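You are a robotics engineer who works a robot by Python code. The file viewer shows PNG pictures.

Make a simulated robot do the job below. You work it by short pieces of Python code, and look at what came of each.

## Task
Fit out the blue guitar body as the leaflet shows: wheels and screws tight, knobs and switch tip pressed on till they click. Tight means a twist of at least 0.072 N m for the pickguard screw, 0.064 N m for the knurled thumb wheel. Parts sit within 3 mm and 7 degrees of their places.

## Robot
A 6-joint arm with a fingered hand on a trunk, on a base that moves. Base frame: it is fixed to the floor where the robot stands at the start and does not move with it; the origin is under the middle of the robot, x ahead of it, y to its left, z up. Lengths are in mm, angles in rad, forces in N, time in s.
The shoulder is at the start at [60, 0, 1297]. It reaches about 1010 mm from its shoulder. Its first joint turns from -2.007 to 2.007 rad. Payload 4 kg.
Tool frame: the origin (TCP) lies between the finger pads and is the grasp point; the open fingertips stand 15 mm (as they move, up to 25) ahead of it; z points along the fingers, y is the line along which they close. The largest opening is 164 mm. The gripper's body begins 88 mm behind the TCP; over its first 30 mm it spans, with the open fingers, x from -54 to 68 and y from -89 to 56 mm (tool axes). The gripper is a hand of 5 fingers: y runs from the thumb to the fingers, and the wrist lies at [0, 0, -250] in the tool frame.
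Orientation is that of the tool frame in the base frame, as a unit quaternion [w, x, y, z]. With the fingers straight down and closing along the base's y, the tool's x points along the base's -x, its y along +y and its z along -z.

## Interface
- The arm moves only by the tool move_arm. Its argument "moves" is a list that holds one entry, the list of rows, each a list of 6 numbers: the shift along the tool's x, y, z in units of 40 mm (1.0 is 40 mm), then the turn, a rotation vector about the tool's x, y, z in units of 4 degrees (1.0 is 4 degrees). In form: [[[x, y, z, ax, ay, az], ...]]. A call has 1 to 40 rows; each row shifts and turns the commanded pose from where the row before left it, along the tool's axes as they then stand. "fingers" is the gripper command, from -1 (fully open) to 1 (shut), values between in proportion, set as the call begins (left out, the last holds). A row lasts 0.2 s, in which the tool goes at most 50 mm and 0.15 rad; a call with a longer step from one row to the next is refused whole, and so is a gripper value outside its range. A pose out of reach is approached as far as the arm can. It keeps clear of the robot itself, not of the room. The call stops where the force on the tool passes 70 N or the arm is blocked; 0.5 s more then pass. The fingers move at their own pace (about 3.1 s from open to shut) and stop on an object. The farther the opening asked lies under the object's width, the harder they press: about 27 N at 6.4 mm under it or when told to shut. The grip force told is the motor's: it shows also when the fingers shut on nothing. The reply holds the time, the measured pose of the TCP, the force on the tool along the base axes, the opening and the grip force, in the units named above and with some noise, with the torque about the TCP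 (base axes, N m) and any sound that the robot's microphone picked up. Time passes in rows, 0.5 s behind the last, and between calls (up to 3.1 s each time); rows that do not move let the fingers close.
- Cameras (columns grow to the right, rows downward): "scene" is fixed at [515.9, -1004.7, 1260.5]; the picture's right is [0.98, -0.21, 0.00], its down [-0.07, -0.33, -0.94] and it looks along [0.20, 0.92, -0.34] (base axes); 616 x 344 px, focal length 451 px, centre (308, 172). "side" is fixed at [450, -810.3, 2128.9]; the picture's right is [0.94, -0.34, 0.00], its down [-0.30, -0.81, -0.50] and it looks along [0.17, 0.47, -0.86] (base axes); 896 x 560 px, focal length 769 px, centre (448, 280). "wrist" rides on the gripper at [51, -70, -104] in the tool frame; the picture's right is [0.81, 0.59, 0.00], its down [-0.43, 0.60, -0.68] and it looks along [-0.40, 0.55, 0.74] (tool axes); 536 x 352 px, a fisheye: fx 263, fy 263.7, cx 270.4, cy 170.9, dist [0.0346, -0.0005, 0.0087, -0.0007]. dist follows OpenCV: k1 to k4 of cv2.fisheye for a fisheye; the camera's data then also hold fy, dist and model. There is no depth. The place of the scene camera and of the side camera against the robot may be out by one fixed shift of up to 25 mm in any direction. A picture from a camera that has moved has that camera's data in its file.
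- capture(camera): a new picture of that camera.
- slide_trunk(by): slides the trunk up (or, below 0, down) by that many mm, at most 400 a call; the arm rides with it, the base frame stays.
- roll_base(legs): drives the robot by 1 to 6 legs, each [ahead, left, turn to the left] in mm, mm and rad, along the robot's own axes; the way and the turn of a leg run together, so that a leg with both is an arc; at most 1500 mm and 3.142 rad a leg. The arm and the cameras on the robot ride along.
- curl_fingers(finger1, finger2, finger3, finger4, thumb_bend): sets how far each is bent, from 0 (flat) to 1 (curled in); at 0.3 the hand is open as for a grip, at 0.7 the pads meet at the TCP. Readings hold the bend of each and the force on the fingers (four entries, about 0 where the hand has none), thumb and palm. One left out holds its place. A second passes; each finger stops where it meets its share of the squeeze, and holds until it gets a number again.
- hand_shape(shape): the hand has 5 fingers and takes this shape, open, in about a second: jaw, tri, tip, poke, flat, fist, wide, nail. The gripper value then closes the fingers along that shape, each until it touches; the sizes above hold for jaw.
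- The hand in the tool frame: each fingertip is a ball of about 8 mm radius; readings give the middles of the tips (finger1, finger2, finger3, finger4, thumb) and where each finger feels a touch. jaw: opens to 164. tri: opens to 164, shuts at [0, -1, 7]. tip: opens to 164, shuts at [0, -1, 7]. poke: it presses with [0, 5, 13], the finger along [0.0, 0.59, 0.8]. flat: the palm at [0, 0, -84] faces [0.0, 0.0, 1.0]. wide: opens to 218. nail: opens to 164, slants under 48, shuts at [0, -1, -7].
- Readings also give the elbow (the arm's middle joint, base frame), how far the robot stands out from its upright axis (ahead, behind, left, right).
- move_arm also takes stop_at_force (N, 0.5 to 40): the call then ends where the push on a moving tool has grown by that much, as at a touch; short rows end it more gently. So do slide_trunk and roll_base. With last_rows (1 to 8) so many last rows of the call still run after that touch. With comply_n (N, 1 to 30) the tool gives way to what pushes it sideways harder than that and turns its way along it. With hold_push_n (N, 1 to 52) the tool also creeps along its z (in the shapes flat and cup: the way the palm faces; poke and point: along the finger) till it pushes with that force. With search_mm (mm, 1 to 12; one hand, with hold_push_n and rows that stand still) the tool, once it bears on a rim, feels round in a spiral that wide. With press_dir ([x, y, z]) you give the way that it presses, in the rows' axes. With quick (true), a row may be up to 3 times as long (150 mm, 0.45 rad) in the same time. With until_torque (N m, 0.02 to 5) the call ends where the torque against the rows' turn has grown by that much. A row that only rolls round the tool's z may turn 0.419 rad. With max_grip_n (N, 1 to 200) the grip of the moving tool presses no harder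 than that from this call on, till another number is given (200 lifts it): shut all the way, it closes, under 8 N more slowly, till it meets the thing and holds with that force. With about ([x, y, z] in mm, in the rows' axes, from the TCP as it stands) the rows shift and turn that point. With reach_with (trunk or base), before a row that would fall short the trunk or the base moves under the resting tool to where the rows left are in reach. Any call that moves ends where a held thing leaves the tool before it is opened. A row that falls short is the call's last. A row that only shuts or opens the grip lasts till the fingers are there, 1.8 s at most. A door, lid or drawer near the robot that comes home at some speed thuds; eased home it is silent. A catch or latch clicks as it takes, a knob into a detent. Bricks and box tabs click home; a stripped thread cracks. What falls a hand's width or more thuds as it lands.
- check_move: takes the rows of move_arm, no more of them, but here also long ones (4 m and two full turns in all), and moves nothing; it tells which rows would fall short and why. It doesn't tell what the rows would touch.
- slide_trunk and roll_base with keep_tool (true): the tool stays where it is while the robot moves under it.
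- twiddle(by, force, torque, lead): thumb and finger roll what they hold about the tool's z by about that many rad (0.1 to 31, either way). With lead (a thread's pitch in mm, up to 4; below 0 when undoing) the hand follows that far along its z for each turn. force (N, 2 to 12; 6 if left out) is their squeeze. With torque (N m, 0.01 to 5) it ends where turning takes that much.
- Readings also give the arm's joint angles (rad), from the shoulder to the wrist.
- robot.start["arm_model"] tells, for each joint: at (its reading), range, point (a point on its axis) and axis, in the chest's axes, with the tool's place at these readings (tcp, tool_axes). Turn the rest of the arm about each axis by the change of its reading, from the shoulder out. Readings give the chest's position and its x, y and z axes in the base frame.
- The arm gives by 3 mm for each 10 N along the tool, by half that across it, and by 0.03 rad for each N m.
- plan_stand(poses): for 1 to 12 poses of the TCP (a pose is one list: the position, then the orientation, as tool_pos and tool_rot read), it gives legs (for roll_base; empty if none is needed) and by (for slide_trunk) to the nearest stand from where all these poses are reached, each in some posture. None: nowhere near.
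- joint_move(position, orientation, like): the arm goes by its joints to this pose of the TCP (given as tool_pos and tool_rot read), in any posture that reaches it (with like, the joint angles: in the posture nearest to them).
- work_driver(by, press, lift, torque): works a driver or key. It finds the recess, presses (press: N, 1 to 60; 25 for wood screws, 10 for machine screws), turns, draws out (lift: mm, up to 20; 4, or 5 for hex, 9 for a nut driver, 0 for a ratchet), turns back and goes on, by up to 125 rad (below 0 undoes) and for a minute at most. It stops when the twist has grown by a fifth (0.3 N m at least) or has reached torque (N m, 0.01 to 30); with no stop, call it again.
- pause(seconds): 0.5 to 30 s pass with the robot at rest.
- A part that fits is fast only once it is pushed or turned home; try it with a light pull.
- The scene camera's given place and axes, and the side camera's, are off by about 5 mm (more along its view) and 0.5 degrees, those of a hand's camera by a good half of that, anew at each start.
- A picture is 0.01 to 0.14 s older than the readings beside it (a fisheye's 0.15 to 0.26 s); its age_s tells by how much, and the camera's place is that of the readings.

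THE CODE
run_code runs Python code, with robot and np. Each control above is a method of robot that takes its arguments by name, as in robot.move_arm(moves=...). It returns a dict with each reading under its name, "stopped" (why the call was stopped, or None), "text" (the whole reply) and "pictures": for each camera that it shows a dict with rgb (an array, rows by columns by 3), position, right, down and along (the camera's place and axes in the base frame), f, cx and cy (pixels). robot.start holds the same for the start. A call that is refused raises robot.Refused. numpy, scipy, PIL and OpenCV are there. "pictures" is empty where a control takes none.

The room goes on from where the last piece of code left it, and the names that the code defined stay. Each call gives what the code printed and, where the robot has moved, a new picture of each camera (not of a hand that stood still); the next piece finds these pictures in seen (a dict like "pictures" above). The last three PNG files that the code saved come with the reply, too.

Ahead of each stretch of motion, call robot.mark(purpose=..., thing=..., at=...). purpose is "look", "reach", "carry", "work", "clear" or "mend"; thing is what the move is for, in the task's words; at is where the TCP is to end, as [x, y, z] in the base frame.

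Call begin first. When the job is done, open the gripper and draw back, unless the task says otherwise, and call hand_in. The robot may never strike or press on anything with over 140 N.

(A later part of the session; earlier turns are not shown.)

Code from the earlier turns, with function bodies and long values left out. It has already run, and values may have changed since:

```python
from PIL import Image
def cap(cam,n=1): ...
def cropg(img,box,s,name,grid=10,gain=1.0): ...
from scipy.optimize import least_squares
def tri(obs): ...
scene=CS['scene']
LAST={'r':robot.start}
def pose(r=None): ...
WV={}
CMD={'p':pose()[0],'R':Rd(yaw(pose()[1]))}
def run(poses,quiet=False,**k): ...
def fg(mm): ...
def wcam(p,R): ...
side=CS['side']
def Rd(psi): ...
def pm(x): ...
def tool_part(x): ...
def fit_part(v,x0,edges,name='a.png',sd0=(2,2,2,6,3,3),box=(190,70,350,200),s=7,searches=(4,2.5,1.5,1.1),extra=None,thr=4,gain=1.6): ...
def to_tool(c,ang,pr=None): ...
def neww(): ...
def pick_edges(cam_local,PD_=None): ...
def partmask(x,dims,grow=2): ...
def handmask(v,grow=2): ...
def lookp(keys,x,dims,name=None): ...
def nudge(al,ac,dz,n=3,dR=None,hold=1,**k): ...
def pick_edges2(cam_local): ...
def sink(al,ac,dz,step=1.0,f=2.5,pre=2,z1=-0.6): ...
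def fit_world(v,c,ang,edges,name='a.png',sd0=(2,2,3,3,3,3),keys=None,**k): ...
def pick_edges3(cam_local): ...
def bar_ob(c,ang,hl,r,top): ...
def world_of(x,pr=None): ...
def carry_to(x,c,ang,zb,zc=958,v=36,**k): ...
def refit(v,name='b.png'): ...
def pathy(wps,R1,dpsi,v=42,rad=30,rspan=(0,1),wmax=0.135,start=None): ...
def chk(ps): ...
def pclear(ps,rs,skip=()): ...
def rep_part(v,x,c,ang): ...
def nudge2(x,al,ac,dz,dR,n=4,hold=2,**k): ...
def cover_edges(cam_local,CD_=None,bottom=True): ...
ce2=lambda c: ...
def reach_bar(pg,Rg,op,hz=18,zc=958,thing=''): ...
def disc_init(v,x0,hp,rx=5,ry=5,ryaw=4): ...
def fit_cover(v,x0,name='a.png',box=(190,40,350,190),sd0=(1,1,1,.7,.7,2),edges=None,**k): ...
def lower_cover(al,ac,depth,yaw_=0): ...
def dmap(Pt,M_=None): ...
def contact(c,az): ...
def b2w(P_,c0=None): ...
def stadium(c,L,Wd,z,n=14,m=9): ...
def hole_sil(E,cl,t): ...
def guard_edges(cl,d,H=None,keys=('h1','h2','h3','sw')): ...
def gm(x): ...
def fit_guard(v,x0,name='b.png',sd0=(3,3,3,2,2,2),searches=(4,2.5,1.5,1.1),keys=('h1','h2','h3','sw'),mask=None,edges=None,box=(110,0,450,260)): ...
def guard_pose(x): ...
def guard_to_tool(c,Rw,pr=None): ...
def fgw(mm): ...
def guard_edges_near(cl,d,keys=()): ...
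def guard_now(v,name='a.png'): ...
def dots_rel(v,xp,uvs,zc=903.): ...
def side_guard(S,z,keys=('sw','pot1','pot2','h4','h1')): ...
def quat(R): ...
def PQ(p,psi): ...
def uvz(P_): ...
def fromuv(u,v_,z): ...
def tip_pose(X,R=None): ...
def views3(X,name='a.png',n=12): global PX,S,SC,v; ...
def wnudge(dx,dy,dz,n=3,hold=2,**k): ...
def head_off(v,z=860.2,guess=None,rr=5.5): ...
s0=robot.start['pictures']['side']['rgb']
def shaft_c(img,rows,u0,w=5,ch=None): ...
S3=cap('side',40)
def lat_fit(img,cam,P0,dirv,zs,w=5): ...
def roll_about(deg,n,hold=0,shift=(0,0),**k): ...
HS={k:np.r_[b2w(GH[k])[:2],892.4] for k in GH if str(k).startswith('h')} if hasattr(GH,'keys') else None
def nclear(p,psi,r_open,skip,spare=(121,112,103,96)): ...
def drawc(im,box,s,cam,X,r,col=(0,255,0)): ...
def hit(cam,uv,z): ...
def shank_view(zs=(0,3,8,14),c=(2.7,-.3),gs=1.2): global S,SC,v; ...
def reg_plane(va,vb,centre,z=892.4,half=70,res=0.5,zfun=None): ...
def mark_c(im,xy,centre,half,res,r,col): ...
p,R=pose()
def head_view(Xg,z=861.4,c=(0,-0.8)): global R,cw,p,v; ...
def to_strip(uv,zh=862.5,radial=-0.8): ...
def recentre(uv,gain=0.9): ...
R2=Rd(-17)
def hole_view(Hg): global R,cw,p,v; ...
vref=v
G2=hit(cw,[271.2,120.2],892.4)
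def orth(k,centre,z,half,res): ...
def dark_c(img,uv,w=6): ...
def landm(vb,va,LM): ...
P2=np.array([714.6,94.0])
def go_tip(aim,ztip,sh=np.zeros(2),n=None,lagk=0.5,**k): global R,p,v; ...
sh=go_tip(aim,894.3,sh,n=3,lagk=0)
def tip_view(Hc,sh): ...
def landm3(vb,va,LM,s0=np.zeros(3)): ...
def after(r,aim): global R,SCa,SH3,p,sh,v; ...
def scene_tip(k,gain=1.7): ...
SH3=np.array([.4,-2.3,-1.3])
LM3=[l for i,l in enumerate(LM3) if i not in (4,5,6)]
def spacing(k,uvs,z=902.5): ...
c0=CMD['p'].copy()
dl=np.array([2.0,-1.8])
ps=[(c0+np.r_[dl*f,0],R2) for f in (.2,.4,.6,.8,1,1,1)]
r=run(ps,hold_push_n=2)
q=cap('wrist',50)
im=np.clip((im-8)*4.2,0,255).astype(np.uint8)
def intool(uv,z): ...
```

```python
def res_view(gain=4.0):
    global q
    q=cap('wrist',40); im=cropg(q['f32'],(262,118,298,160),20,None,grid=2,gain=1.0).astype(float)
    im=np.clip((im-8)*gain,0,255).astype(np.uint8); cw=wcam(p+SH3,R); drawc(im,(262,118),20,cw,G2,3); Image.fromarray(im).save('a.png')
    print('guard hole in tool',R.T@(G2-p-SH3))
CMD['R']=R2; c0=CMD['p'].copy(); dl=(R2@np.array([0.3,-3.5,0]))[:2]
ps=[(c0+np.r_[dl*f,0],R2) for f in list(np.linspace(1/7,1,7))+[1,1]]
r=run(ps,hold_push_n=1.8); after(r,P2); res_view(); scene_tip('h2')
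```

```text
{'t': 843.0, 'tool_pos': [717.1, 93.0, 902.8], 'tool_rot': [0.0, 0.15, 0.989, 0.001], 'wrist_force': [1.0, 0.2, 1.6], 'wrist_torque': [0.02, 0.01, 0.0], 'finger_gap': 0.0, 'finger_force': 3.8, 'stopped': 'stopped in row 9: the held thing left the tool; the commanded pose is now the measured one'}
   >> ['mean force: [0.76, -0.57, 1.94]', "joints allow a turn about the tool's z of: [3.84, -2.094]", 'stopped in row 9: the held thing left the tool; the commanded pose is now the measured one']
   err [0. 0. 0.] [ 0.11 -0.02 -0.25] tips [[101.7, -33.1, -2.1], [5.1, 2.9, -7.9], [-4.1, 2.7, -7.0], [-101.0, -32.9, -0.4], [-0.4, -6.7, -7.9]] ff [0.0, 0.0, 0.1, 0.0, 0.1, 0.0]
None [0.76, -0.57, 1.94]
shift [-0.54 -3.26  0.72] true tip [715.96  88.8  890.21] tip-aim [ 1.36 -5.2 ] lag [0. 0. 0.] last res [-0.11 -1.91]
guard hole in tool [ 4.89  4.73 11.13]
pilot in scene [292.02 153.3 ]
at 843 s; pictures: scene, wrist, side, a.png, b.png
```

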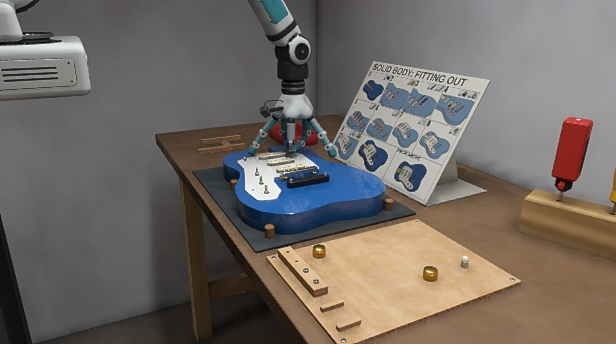

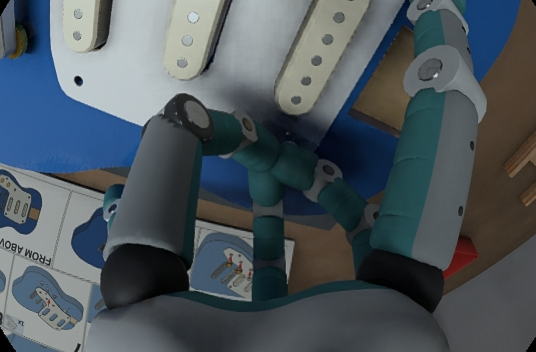

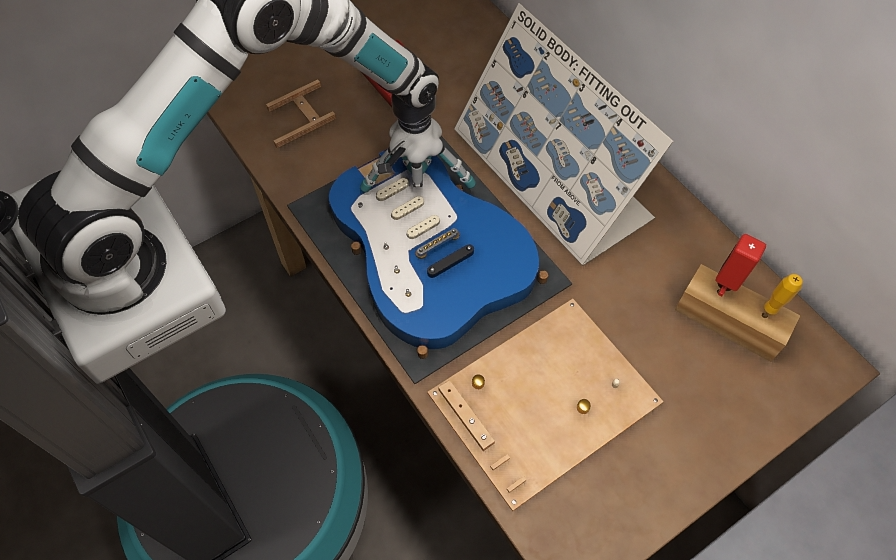

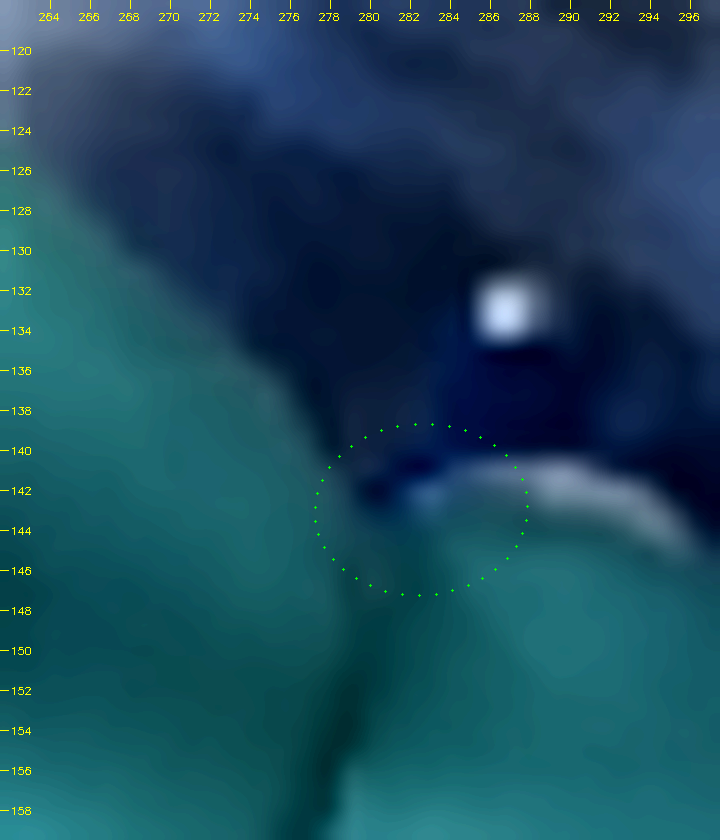

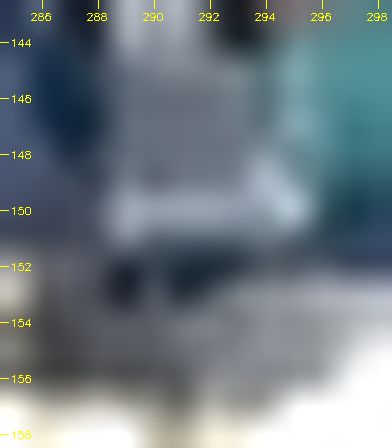

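```python
CMD['R']=R2; c0=CMD['p'].copy()
ps=[(c0+[0,0,z],R2) for z in (0.7,1.4,2.1,3,4,6,10,16,22,27,27)]
r=run(ps[:6]); r=run(ps[6:],fingers=fg(22),max_grip_n=200)
p,R=pose(); v=neww(); cw=wcam(p,R)
cropg(WV[v]['f32'],(240,85,320,150),13,'a.png',grid=5,gain=1.5)
Image.fromarray(np.clip(WV[v]['f32']*1.2,0,255).astype(np.uint8)).resize((1072,704),Image.BICUBIC).save('b.png')
```

```text
{'t': 844.9, 'tool_pos': [717.1, 91.1, 908.6], 'tool_rot': [0.0, 0.15, 0.989, 0.001], 'wrist_force': [-0.5, -1.3, -0.7], 'wrist_torque': [-0.03, -0.03, 0.02], 'finger_gap': 0.0, 'finger_force': 5.0, 'stopped': None}
   >> ["joints allow a turn about the tool's z of: [3.84, -2.094]"]
   err [ 0.  -1.9 -0.2] [ 0.11 -0.02 -0.25] tips [[93.5, -31.0, 3.4], [5.4, 2.4, -6.7], [-4.0, 3.3, -5.8], [-93.2, -29.9, 2.7], [-0.4, -6.7, -7.9]] ff [0.1, 0.0, 0.0, 0.0, 0.1, 0.1]
{'t': 846.3, 'tool_pos': [716.7, 93.2, 929.5], 'tool_rot': [0.0, 0.15, 0.989, 0.001], 'wrist_force': [0.2, 0.2, -0.6], 'wrist_torque': [-0.01, -0.01, 0.03], 'finger_gap': 21.4, 'finger_force': 0.0, 'stopped': None}
   >> ["joints allow a turn about the tool's z of: [3.84, -2.094]"]
   err [-0.4  0.2 -0.3] [ 0.11 -0.02 -0.25] tips [[112.9, -36.7, -11.2], [10.3, 14.8, -6.7], [-10.8, 16.6, -7.7], [-112.8, -36.0, -10.8], [-0.6, -19.0, -6.1]] ff [0.0, 0.2, 0.0, 0.0, 0.0, 0.0]
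at 846 s; pictures: scene, wrist, side, a.png, b.png
```

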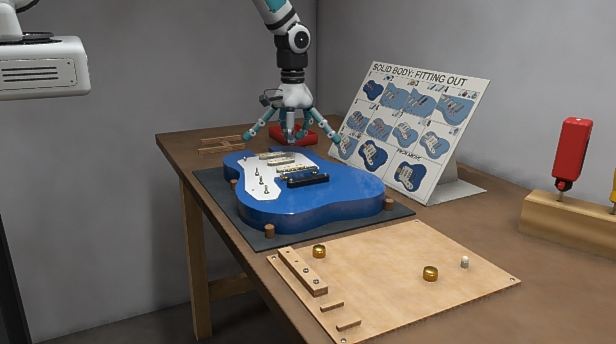

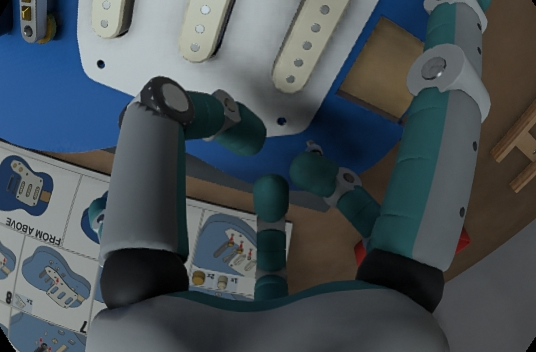

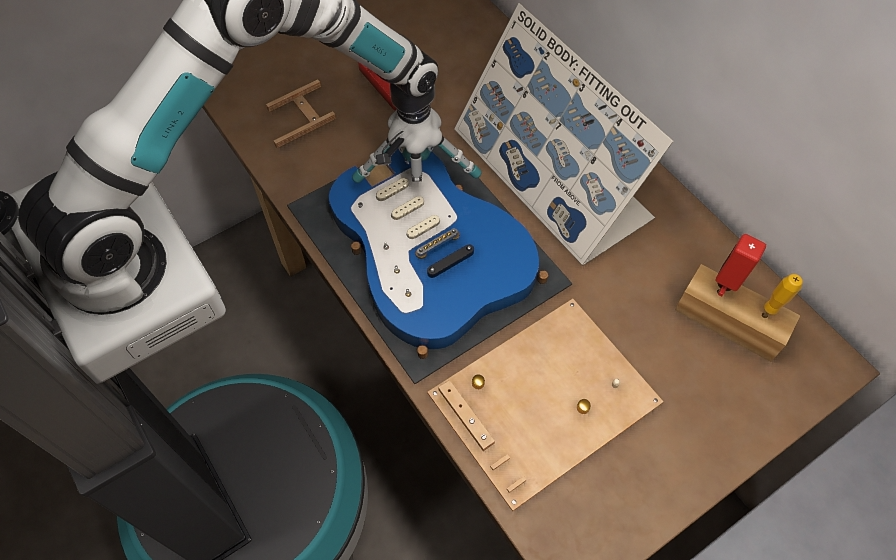

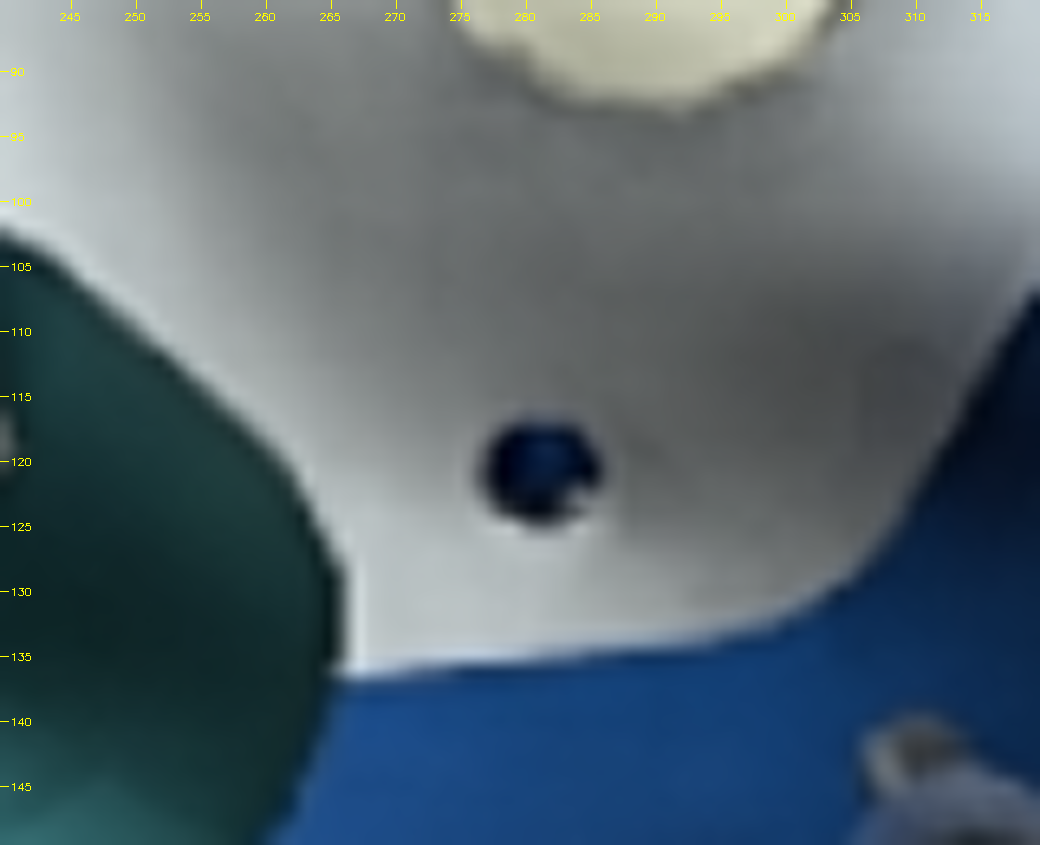

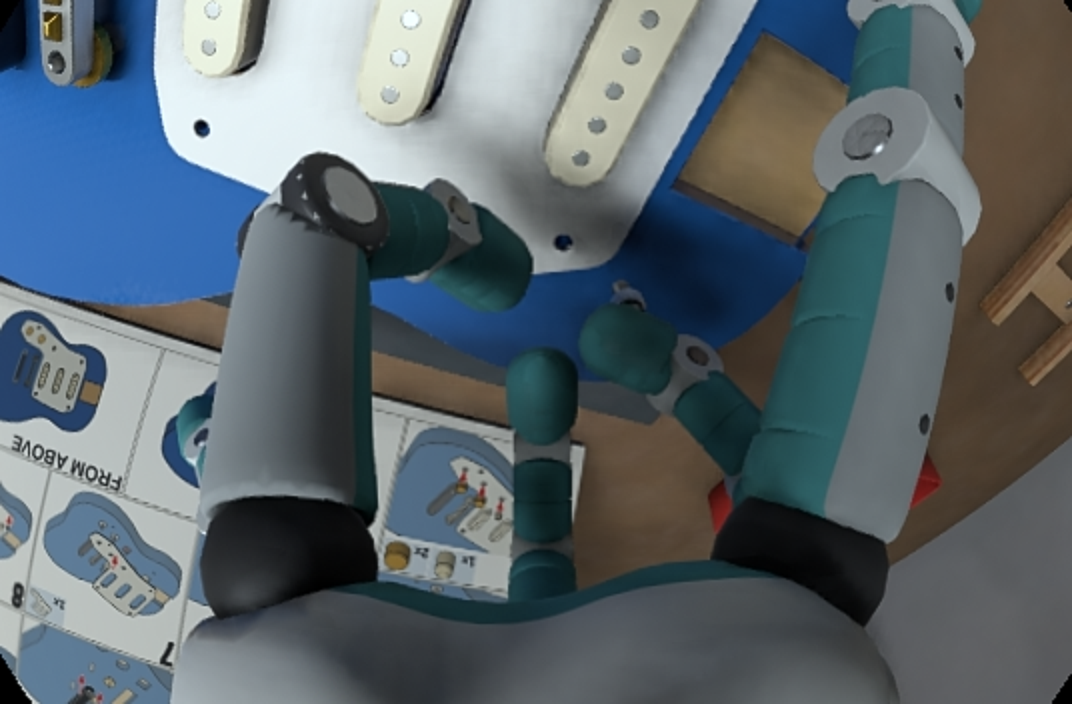

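```python
q=cap('wrist',40); cropg(q['f32'],(298,132,332,162),26,'a.png',grid=2,gain=1.8)
SH3,res=landm3(v,vref,LM3[:4]+[([178,42],902.5),([83,18],902.5)],np.array([0,-2.5,0.])); print(SH3,res)
cw=wcam(p+SH3,R)
g2=hit(cw,dark_c(WV[v]['f32'],[281,121],7),892.4); g3=hit(cw,dark_c(WV[v]['f32'],[101,64],7),892.4)
c=wcam(*WV[vref]['pose']); print('g2',g2,g2-hit(c,dark_c(WV[vref]['f32'],[271,120],7),892.4),'g3',g3,g3-hit(c,dark_c(WV[vref]['f32'],[81,61],7),892.4))
print('tip',hit(cw,[310,142],892.1),'head',hit(cw,[316,151],894.8))
Sa=cap('side',30); us=side.proj(hit(cw,[313,147],893)).astype(int); cropg(Sa['f32'],(us[0]-20,us[1]-20,us[0]+20,us[1]+20),16,'b.png',grid=5,gain=1.4)
```

```text
[-1.23 -3.24 -0.01] [[-0.01  0.02]
 [ 0.05  0.26]
 [-0.02  0.63]
 [ 0.01  0.05]
 [-0.52 -0.5 ]
 [ 0.2  -1.2 ]]
g2 [713.66  97.02 892.4 ] [0.3  1.42 0.  ] g3 [742.61 -22.27 892.4 ] [0.83 0.45 0.  ]
tip [714.88 123.44 892.1 ] head [716.82 130.45 894.8 ]
at 846 s; pictures: a.png, b.png
```

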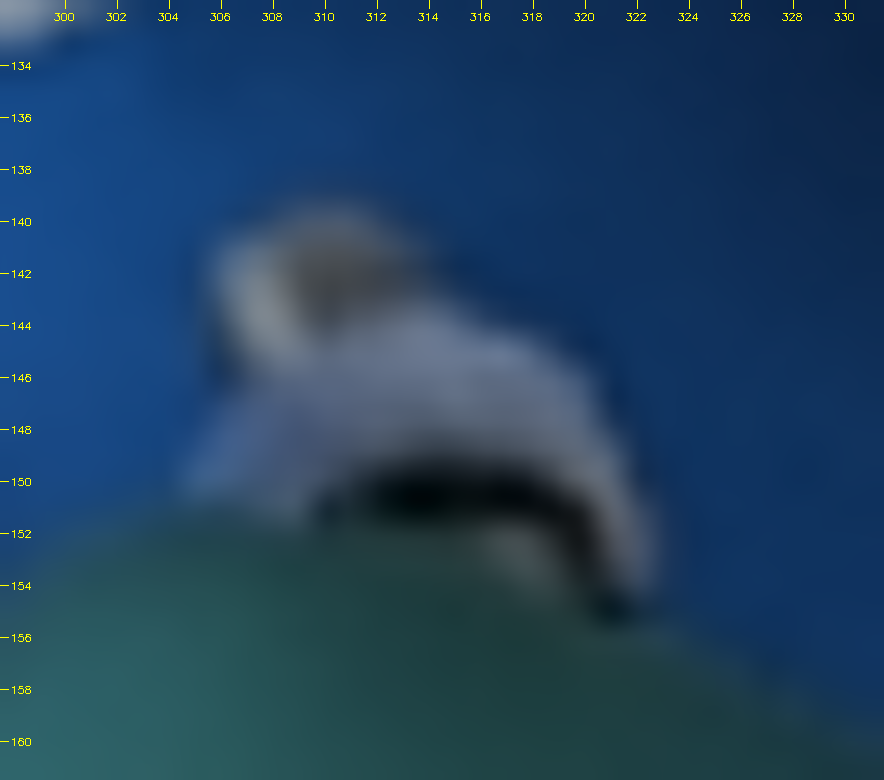

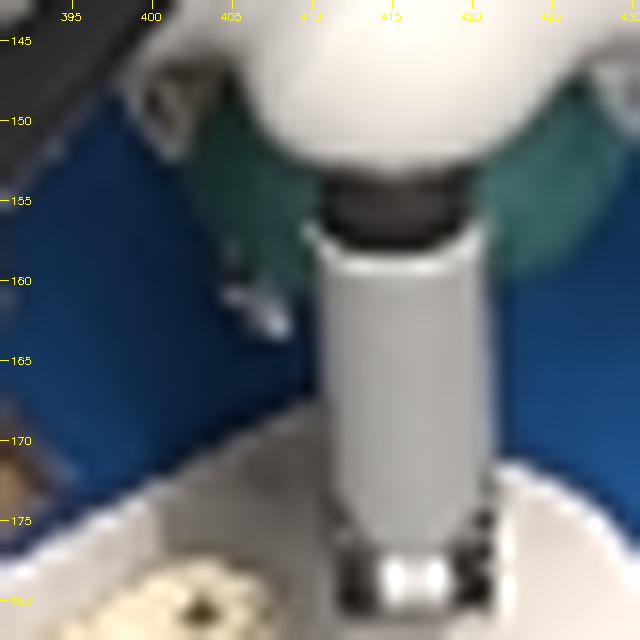

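```python
SCa=cap('scene',40); cw=wcam(p,R)
us=scene.proj(p+R@[18,10,5]).astype(int); cropg(SCa['f32'],(us[0]-14,us[1]-12,us[0]+14,us[1]+18),26,'a.png',grid=2,gain=1.5)
for nm,a,b in (('head',[314,152],[405.3,160.5]),('tip',[310,142.5],[408,163])):
    X=tri([(cw,np.array(a,float)),(side,np.array(b)+[.5,1.2])]); print(nm,X,R.T@(X-p),scene.proj(X))
cropg(Sa['f32'],(398,152,416,170),40,'b.png',grid=2,gain=1.6)
print(LAST['r']['text'])
```

```text
head [700.43 108.87 931.94] [20.19 10.15 -2.41] [285.66 137.75]
tip [707.64 116.1  910.13] [15.44 19.15 19.41] [288.02 144.9 ]
t: 846.3
tool_pos: [716.7, 93.2, 929.5]
tool_rot: [0.0, 0.15, 0.989, 0.001]
wrist_force: [0.2, 0.2, -0.6]
wrist_torque: [-0.01, -0.01, 0.03]
finger_gap: 21.4
finger_force: 0.0
shape: nail
bend: [0.0, 0.71, 0.71, 0.0, 0.59]
finger forces: [0.0, 0.2, 0.0, 0.0, 0.0, 0.0]
fingertips: [[112.9, -36.7, -11.2], [10.3, 14.8, -6.7], [-10.8, 16.6, -7.7], [-112.8, -36.0, -10.8], [-0.6, -19.0, -6.1]]
joint angles: [-0.173, 0.894, 0.0, 1.63, 0.005, 0.616, -0.855]
elbow: [471.9, -18.6, 1487.2]
joints allow a turn about the tool's z of: [3.84, -2.094]
trunk travel left (down, up): [-825.0, 165.0]
robot x, y, heading: [137.4, -154.0, 0.24]
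stands out: [710.0, 351.0, 315.0, 308.0]
chest position: [141.6, -150.5, 1296.9]
chest axes: [[0.9702, 0.2422, -0.002], [-0.2422, 0.9702, -0.0013], [0.0016, 0.0017, 1.0]]
at 846 s; pictures: a.png, b.png
```

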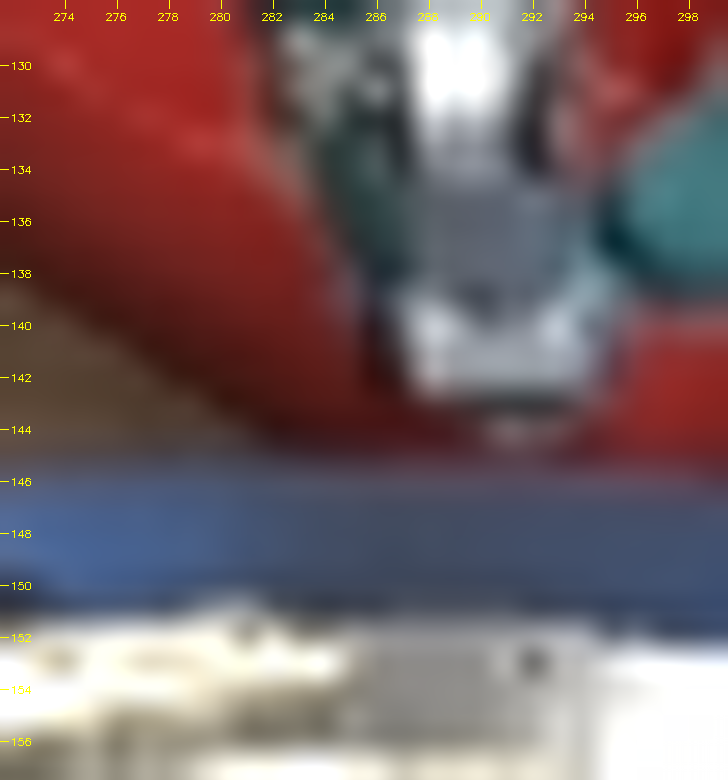

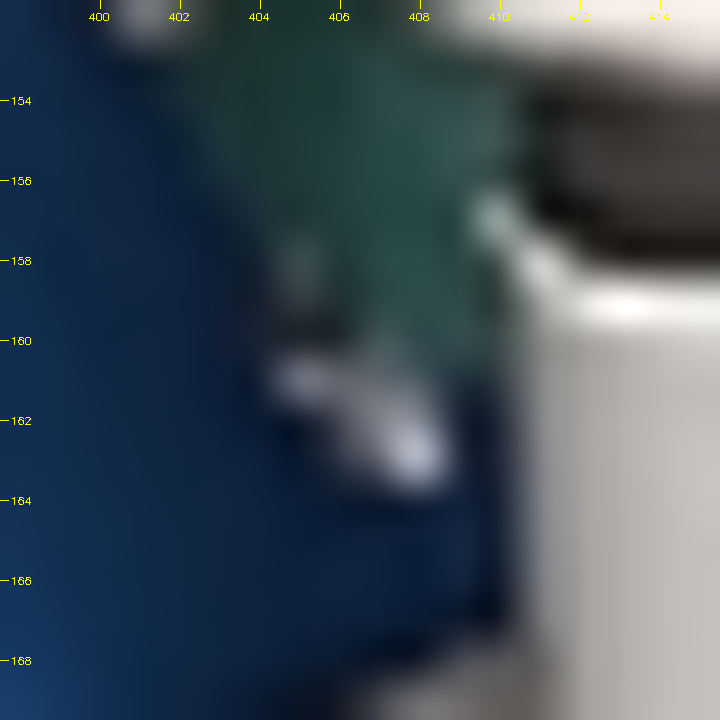

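```python
GL=np.array([1.2,3.0,0])   # reference view -> common frame
g2g,g3g=g2+GL,g3+GL
print('scene h2',scene.proj(g2g),dark_c(SCa['f32'],[292,153],2),'side h3',side.proj(g3g),dark_c(Sa['f32'],np.round(side.proj(g3g)),4))
bsc=np.array([292.0,152.9])-scene.proj(g2g); bsd=dark_c(Sa['f32'],np.round(side.proj(g3g)),4)-side.proj(g3g); print(bsc,bsd)
pt=p+SH3+GL; cwt=wcam(pt,R)
def fit_screw(obs,x0,Lp=(10.3,1.0),dist=None):
    def f(x):
        B=pt+R@x[:3]; T=pt+R@x[3:]; o=[]
        for c,b,ub,ut,s in obs: o+=list((c.proj(B)+b-ub)/s)+list((c.proj(T)+b-ut)/s)
        o.append((np.linalg.norm(B-T)-Lp[0])/Lp[1])
        if dist: o.append((np.linalg.norm(B-cwt.c)-dist[0])/dist[1])
        return np.array(o)
    f_=least_squares(f,x0); cov=np.linalg.inv(f_.jac.T@f_.jac); return f_.x,np.sqrt(np.diag(cov)),f_.fun
obs=[(cwt,np.zeros(2),[313.6,151.5],[309.7,143.3],.6),(side,bsd,[405.9,160.2],[407.8,162.7],.6),(scene,bsc,[285.5,139.3],[286.7,142.8],.5)]
x,sd,res=fit_screw(obs,np.array([19,11,0,16,12,10.]),dist=(139,5)); print(x,sd,res)
a=(x[3:]-x[:3]); print('len',np.linalg.norm(a),'axis',a/np.linalg.norm(a),'tilt',np.degrees(np.arccos(a[2]/np.linalg.norm(a))))
```

```text
scene h2 [291.91 152.98] [292.46 152.34] side h3 [449.35 216.06] [449.   215.77]
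[ 0.09 -0.08] [-0.35 -0.3 ]
[19.16 12.84  1.46 17.16 14.23 11.67] [0.4  0.88 1.04 0.41 0.86 1.07] [ 0.28 -0.59 -0.03 -0.2   0.45 -0.58 -0.66 -0.26  1.6  -0.86  0.97 -0.55  0.2   0.49]
len 10.50224230988885 axis [-0.19  0.13  0.97] tilt 13.415635619797223
at 846 s; pictures: none, as the robot has not moved
```

```python
cands=[(k,x) for k,x in globals().items() if isinstance(x,dict) and 'f32' in x and x['f32'].shape[0]==560]
print([k for k,x in cands])
o=[]
for k in ('h1','h2','h3','h4'):
    us=side.proj(HS[k]); x0,y0=int(us[0])-6,int(us[1])-6
    o.append(np.vstack([cropg(im,(x0,y0,x0+13,y0+13),18,None,grid=2,gain=1.1) for im in (s0,S3['f32'],Sa['f32'])]))
Image.fromarray(np.hstack(o)).save('a.png')
```

```text
['S0', 'S1', 'S2', 'S8', 'S', 'Sx', 'S_', 'S_now', 'Sb', 'SG', 'S3', 'Sa']
at 846 s; pictures: a.png
```

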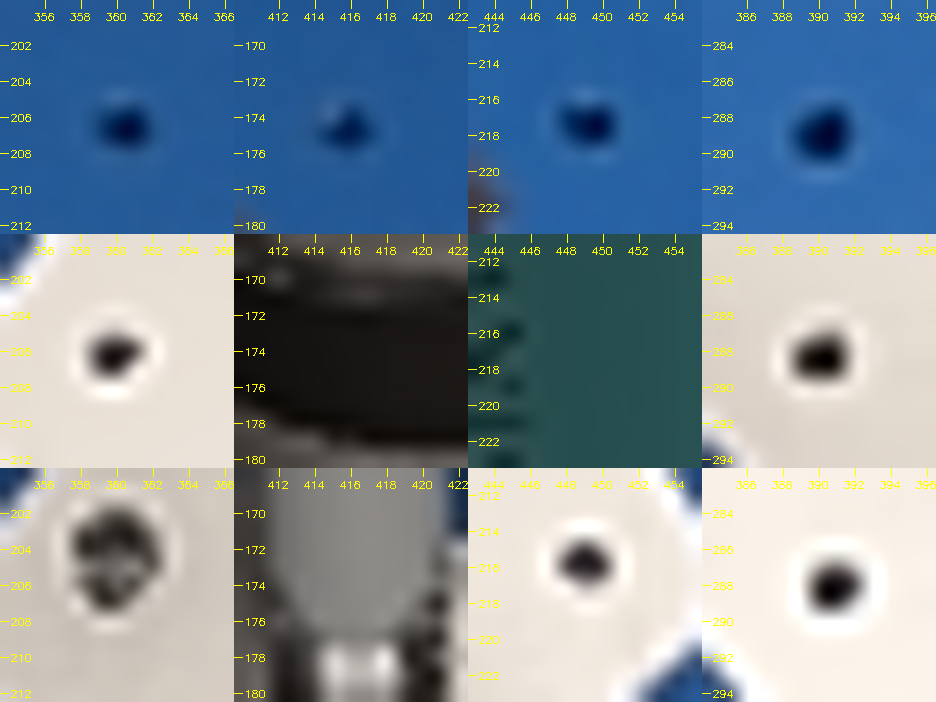

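```python
ST=np.array([17.2,14.2,11.7])
for psi in range(-100,56,6):
    Rp=Rd(psi); pp=np.r_[HS['h4'][:2],887.5]-Rp@ST
    a,b=nclear(pp,psi,18.5,('body',),spare=(119,))
    print(psi,np.round(pp[:2]),a,b,end=' | ' if (psi//6)%2 else '\n')
```

```text
-100 [ 571. -148.] (13.0, 'pot2p') (41.3, 'swp') | -94 [ 572. -150.] (9.4, 'pot2p') (50.3, 'swp')
-88 [ 574. -151.] (5.9, 'pot2p') (59.2, 'swp') | -82 [ 576. -153.] (2.4, 'pot2p') (53.3, 'pegs')
-76 [ 578. -154.] (-1.1, 'pot2p') (44.9, 'pegs') | -70 [ 580. -155.] (-4.3, 'pot2p') (39.0, 'pegs')
-64 [ 582. -155.] (-7.1, 'pot2p') (36.1, 'pegs') | -58 [ 585. -156.] (-10.5, 'pot2p') (35.8, 'pegs')
-52 [ 587. -156.] (-10.2, 'pot2p') (37.8, 'pegs') | -46 [ 589. -156.] (-9.3, 'pot2p') (42.9, 'pegs')
-40 [ 592. -156.] (-6.6, 'pot2p') (50.6, 'pegs') | -34 [ 594. -155.] (-5.2, 'pot2p') (60.1, 'pegs')
-28 [ 596. -154.] (-2.9, 'pot2p') (68.1, 'pot2p') | -22 [ 598. -153.] (-0.2, 'pot2p') (67.6, 'pot2p')
-16 [ 600. -152.] (2.7, 'pot2p') (65.7, 'tailp') | -10 [ 602. -151.] (5.6, 'pot2p') (58.2, 'tailp')
-4 [ 604. -149.] (3.5, 'pot2p') (50.4, 'tailp') | 2 [ 605. -147.] (-0.1, 'pot2p') (41.2, 'tailp')
8 [ 607. -145.] (-3.6, 'pot2p') (30.4, 'tailp') | 14 [ 608. -143.] (-6.9, 'pot2p') (18.7, 'tailp')
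20 [ 609. -141.] (-9.3, 'pot2p') (6.3, 'tailp') | 26 [ 609. -139.] (-8.4, 'pot2p') (-0.8, 'tailp')
32 [ 610. -137.] (-9.7, 'pot1p') (-0.8, 'tailp') | 38 [ 610. -134.] (-9.7, 'pot1p') (5.3, 'tailp')
44 [ 610. -132.] (-8.6, 'pot1p') (-7.4, 'bridgep') | 50 [ 609. -130.] (-5.5, 'pot1p') (-9.2, 'bridgep')
at 846 s; pictures: none, as the robot has not moved
```

```python
R2=Rd(-96); tgt=np.r_[HS['h4'][:2],892.4+12]-R2@ST
robot.mark(purpose='mend',thing='pickguard screw 2',at=list(map(float,tgt-[0,0,17])))
ps=pathy([[650,-10,936],tgt+[4,14,18],tgt],R2,-96+17,v=22,rad=25,wmax=0.09,rspan=(0,.85))
print(len(ps))
r=run(ps+[ps[-1]])
def hang_view(k):
    global p,R,v,cw,SCa,Sa
    p,R=pose(); v=neww(); cw=wcam(p,R); SCa=cap('scene',30); Sa=cap('side',30); X=(p+R@ST+HS[k])/2+[0,0,2]; out=[];org=[]
    for q_,cm,w,s_,g in ((WV[v],cw,24,12,1.6),(SCa,scene,12,24,1.3),(Sa,side,12,24,1.2)):
        uv=cm.proj(X).astype(int); box=(uv[0]-w*6//10,uv[1]-w,uv[0]+w*6//10,uv[1]+w)
        im=cropg(q_['f32'],box,s_,None,grid=2 if w==12 else 5,gain=g); out.append(np.pad(im,((0,0),(0,4),(0,0))))
        print('tip',cm.proj(p+R@ST),'hole',cm.proj(HS[k]))
    Image.fromarray(np.hstack(out)).save('a.png')
hang_view('h4')
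```

```text
19
{'t': 850.9, 'tool_pos': [569.2, -148.7, 914.4], 'tool_rot': [-0.002, 0.745, 0.668, 0.002], 'wrist_force': [0.1, 0.0, -0.3], 'wrist_torque': [-0.03, 0.01, -0.02], 'finger_gap': 21.4, 'finger_force': 0.1, 'stopped': None}
   >> ["joints allow a turn about the tool's z of: [2.967, -2.967]"]
   err [-2.42  0.7  -1.7 ] [ 0.32 -0.02 -0.24] tips [[112.9, -36.7, -11.2], [10.3, 14.8, -6.7], [-10.8, 16.6, -7.7], [-112.7, -36.6, -11.1], [-0.6, -19.0, -6.1]] ff [0.0, 0.2, 0.0, 0.0, 0.1, 0.0]
tip [309.72 143.09] hole [309.04 135.86]
tip [250.82 185.08] hole [252.2  189.77]
tip [388.84 286.23] hole [390.55 288.97]
at 851 s; pictures: scene, wrist, side, a.png
```

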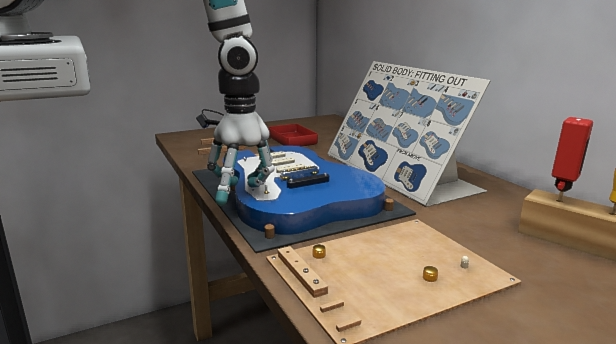

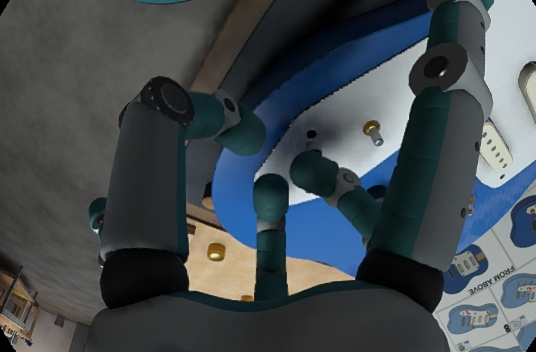

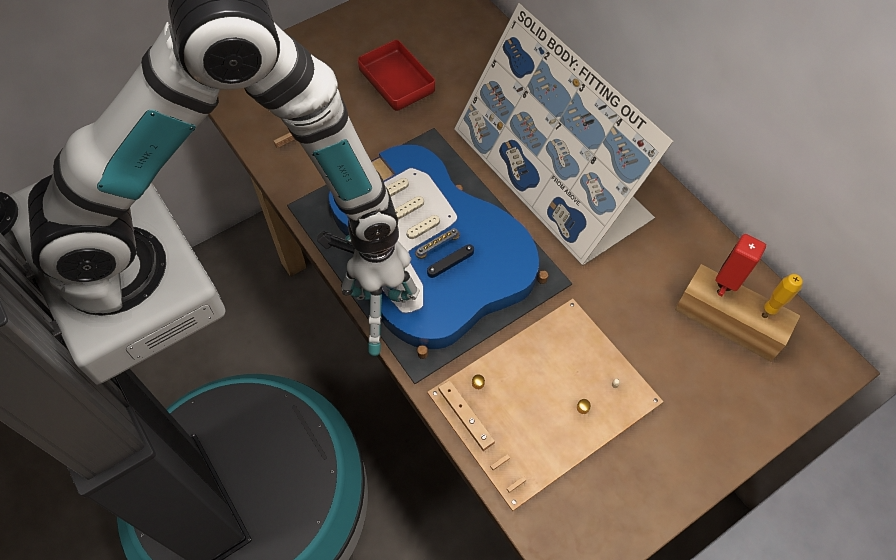

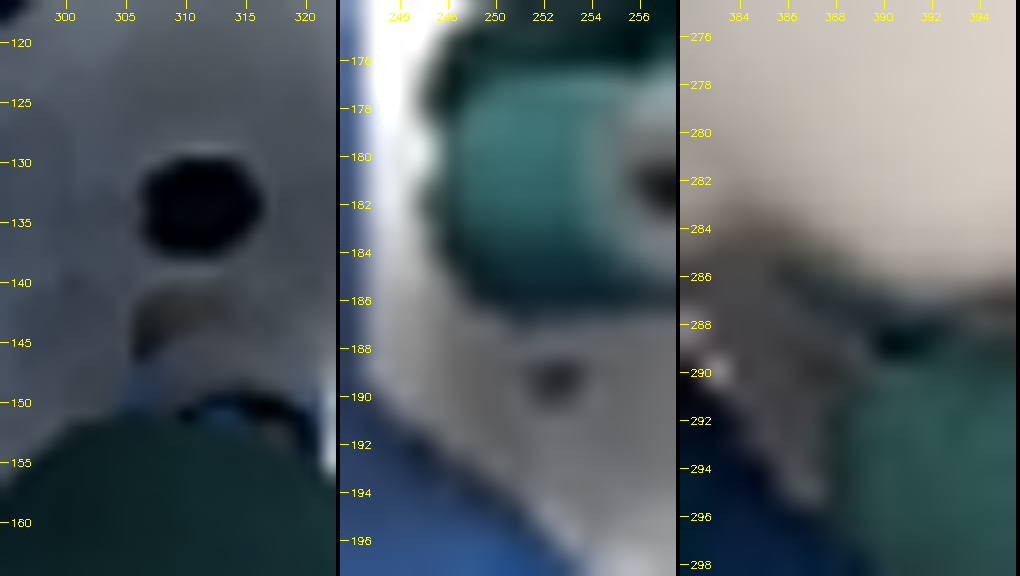

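```python
H4=hit(cw,[311.3,133.7],892.4); T_=p+R@ST; dl=H4[:2]-T_[:2]+[-0.3,-0.2]; print(H4,T_,dl)
c0=CMD['p'].copy(); dz=892.4+3.5+ST[2]-c0[2]
ps=[(c0+np.r_[dl*min(1,(i+1)/2),dz*f],R2) for i,f in enumerate((.25,.5,.75,1,1,1))]
r=run(ps); hang_view('h4')
```

```text
[ 587.2  -131.79  892.4 ] [ 585.19 -133.08  902.79] [1.71 1.09]
{'t': 852.2, 'tool_pos': [571.5, -147.4, 906.6], 'tool_rot': [-0.002, 0.745, 0.668, 0.002], 'wrist_force': [0.8, -0.1, 0.6], 'wrist_torque': [-0.01, 0.02, 0.0], 'finger_gap': 21.4, 'finger_force': 0.0, 'stopped': None}
   >> ['mean force: [0.11, -0.46, -0.15]', "joints allow a turn about the tool's z of: [2.967, -3.142]"]
   err [-1.83  0.92 -1.  ] [ 0.32 -0.02 -0.24] tips [[112.9, -36.7, -11.2], [10.3, 14.8, -6.7], [-10.8, 16.6, -7.7], [-112.7, -36.6, -11.1], [-0.6, -19.0, -6.1]] ff [0.1, 0.2, 0.1, 0.0, 0.0, 0.0]
tip [309.72 143.09] hole [306.5  142.35]
tip [252.02 188.26] hole [252.2  189.77]
tip [390.1  287.38] hole [390.55 288.97]
at 852 s; pictures: scene, wrist, side, a.png
```

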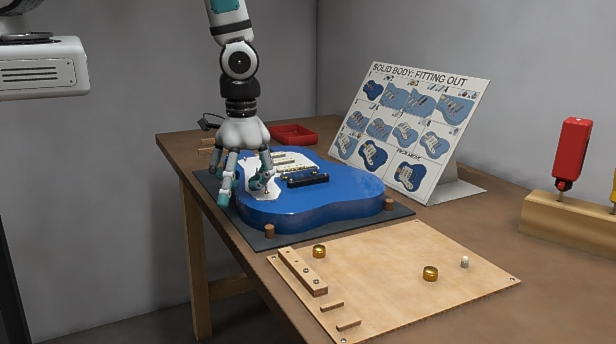

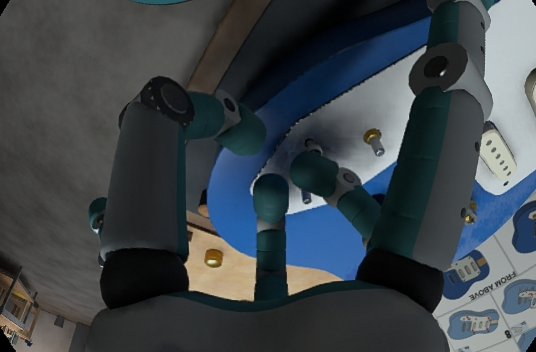

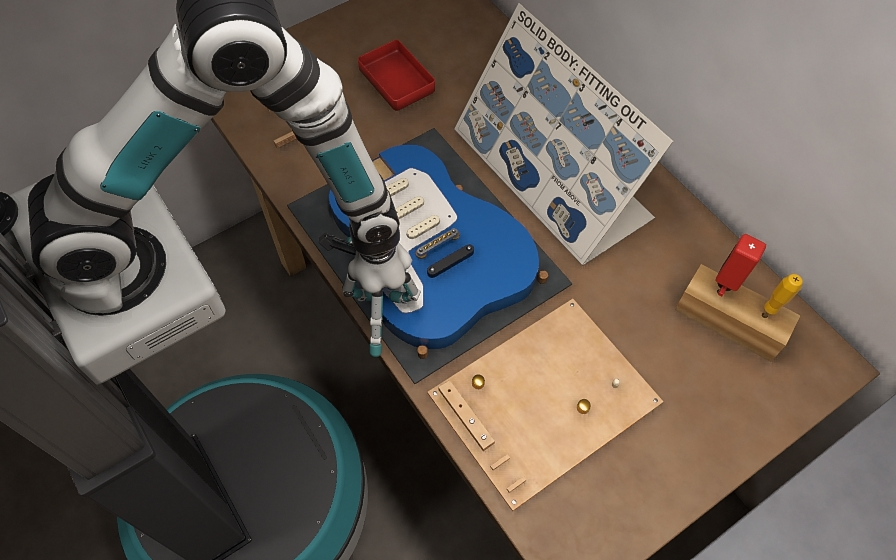

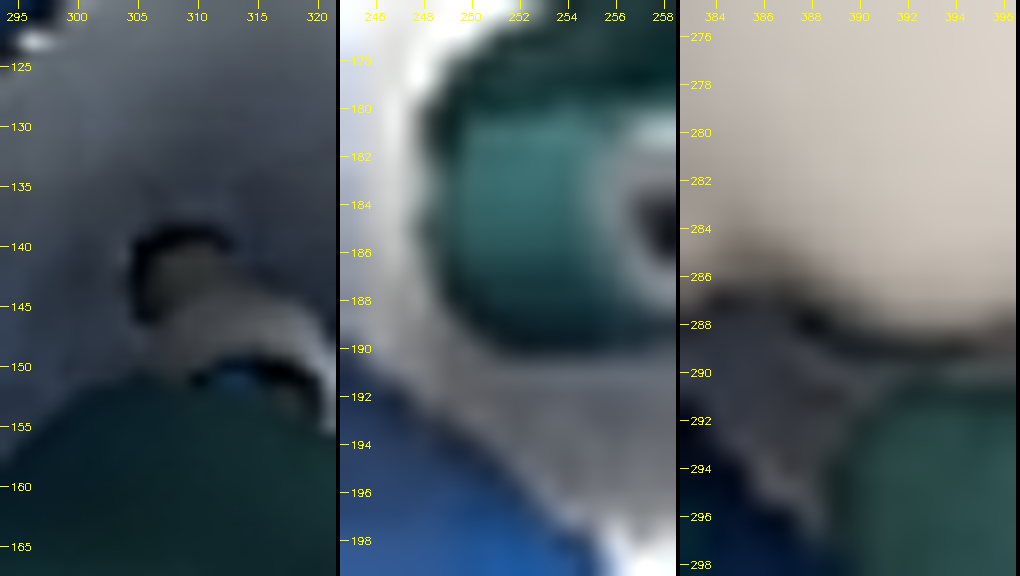

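```python
ray=(R2@np.array([-33.8,84.2,115.7])); ray=ray/-ray[2]; print(ray)
c0=CMD['p'].copy(); d_=np.r_[ray[:2]*1.7,-2.8]
ps=[(c0+d_*f,R2) for f in (.25,.5,.75,1,1,1)]
r=run(ps); hang_view('h4')
```

```text
[ 0.69 -0.37 -1.  ]
{'t': 853.5, 'tool_pos': [574.8, -148.3, 903.8], 'tool_rot': [-0.002, 0.745, 0.668, 0.002], 'wrist_force': [-0.3, -0.3, -0.4], 'wrist_torque': [-0.01, -0.01, 0.0], 'finger_gap': 21.4, 'finger_force': 0.0, 'stopped': None}
   >> ['mean force: [-0.05, -0.11, -0.09]', "joints allow a turn about the tool's z of: [2.967, -2.967]"]
   err [ 0.29  0.64 -1.  ] [ 0.32 -0.02 -0.24] tips [[112.9, -36.7, -11.2], [10.3, 14.8, -6.7], [-10.8, 16.6, -7.7], [-112.7, -36.6, -11.1], [-0.6, -19.0, -6.1]] ff [0.1, 0.2, 0.0, 0.0, 0.0, 0.0]
tip [309.72 143.09] hole [304.77 140.91]
tip [253.71 189.55] hole [252.2  189.77]
tip [392.07 288.  ] hole [390.55 288.97]
at 854 s; pictures: scene, wrist, side, a.png
```

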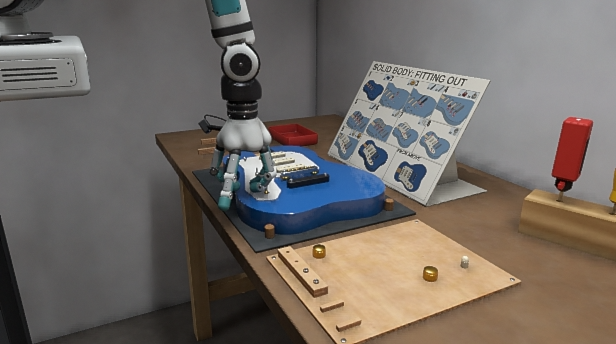

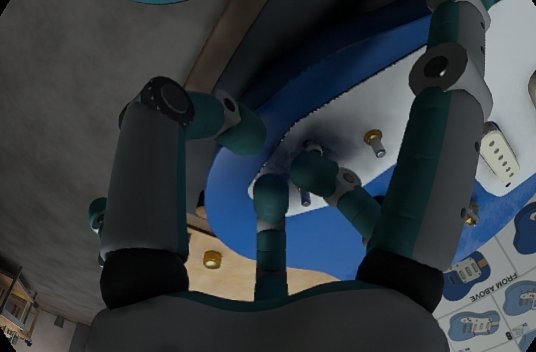

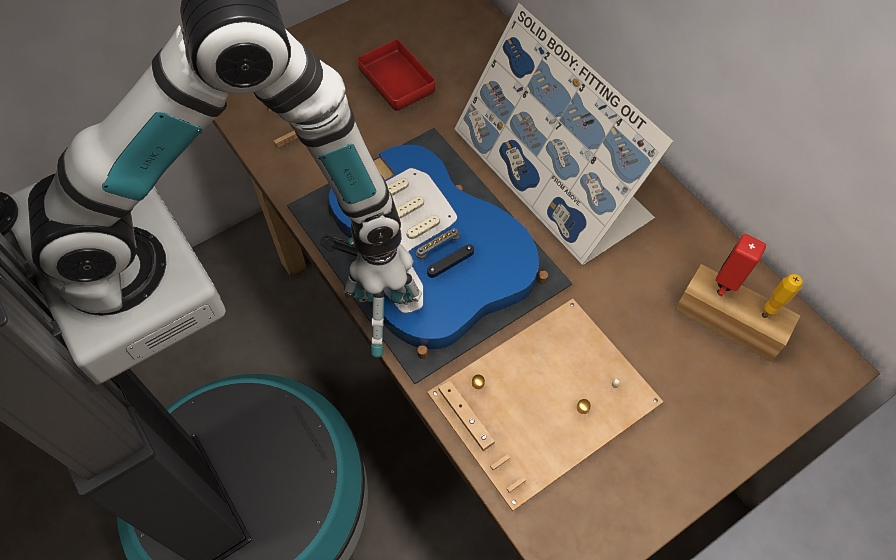

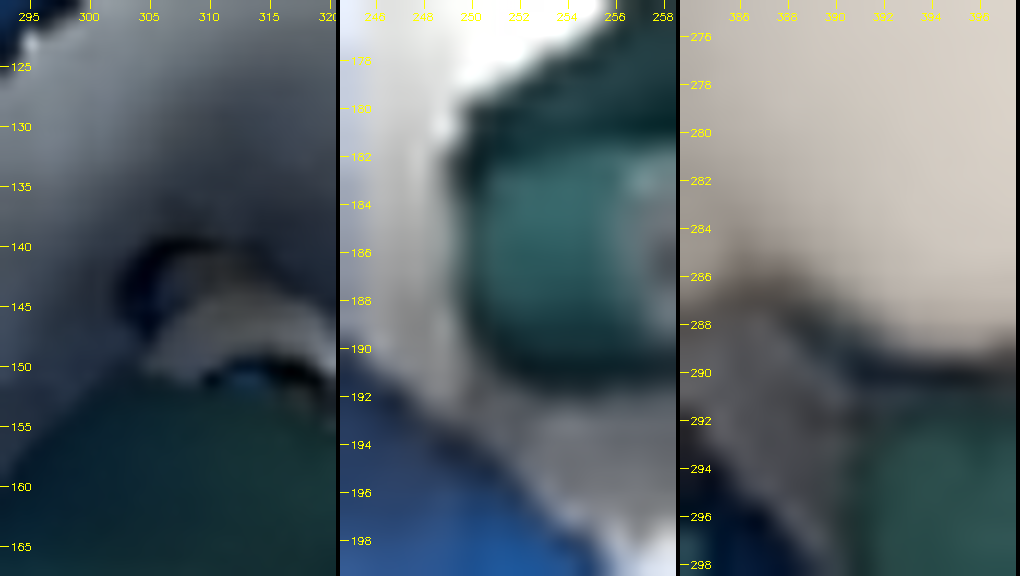

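```python
dl=(hit(cw,[307.3,143.4],892.4)-hit(cw,[309.7,143.3],892.4))[:2]*0.8; print(dl)
c0=CMD['p'].copy()
ps=[(c0+np.r_[dl*f,0],R2) for f in (.6,1,1)]+[(c0+np.r_[dl+ray[:2]*0.7*f,-2.0*f],R2) for f in (.33,.66,1,1,1)]
r=run(ps); hang_view('h4')
```

```text
[-0.7  -0.85]
{'t': 855.4, 'tool_pos': [571.6, -148.5, 901.2], 'tool_rot': [-0.002, 0.745, 0.668, 0.002], 'wrist_force': [0.4, 0.2, -0.2], 'wrist_torque': [0.02, 0.03, 0.02], 'finger_gap': 21.4, 'finger_force': 0.0, 'stopped': None}
   >> ['mean force: [-0.21, -0.09, -0.03]', "joints allow a turn about the tool's z of: [2.967, -2.967]"]
   err [-2.7   1.55 -1.6 ] [ 0.32 -0.02 -0.24] tips [[112.9, -36.7, -11.2], [10.3, 14.8, -6.7], [-10.8, 16.6, -7.7], [-112.7, -36.6, -11.1], [-0.6, -19.0, -6.1]] ff [0.0, 0.2, 0.1, 0.0, 0.1, 0.0]
tip [309.72 143.09] hole [309.   146.87]
tip [252.23 190.86] hole [252.2  189.77]
tip [390.52 289.31] hole [390.55 288.97]
at 855 s; pictures: scene, wrist, side, a.png
```

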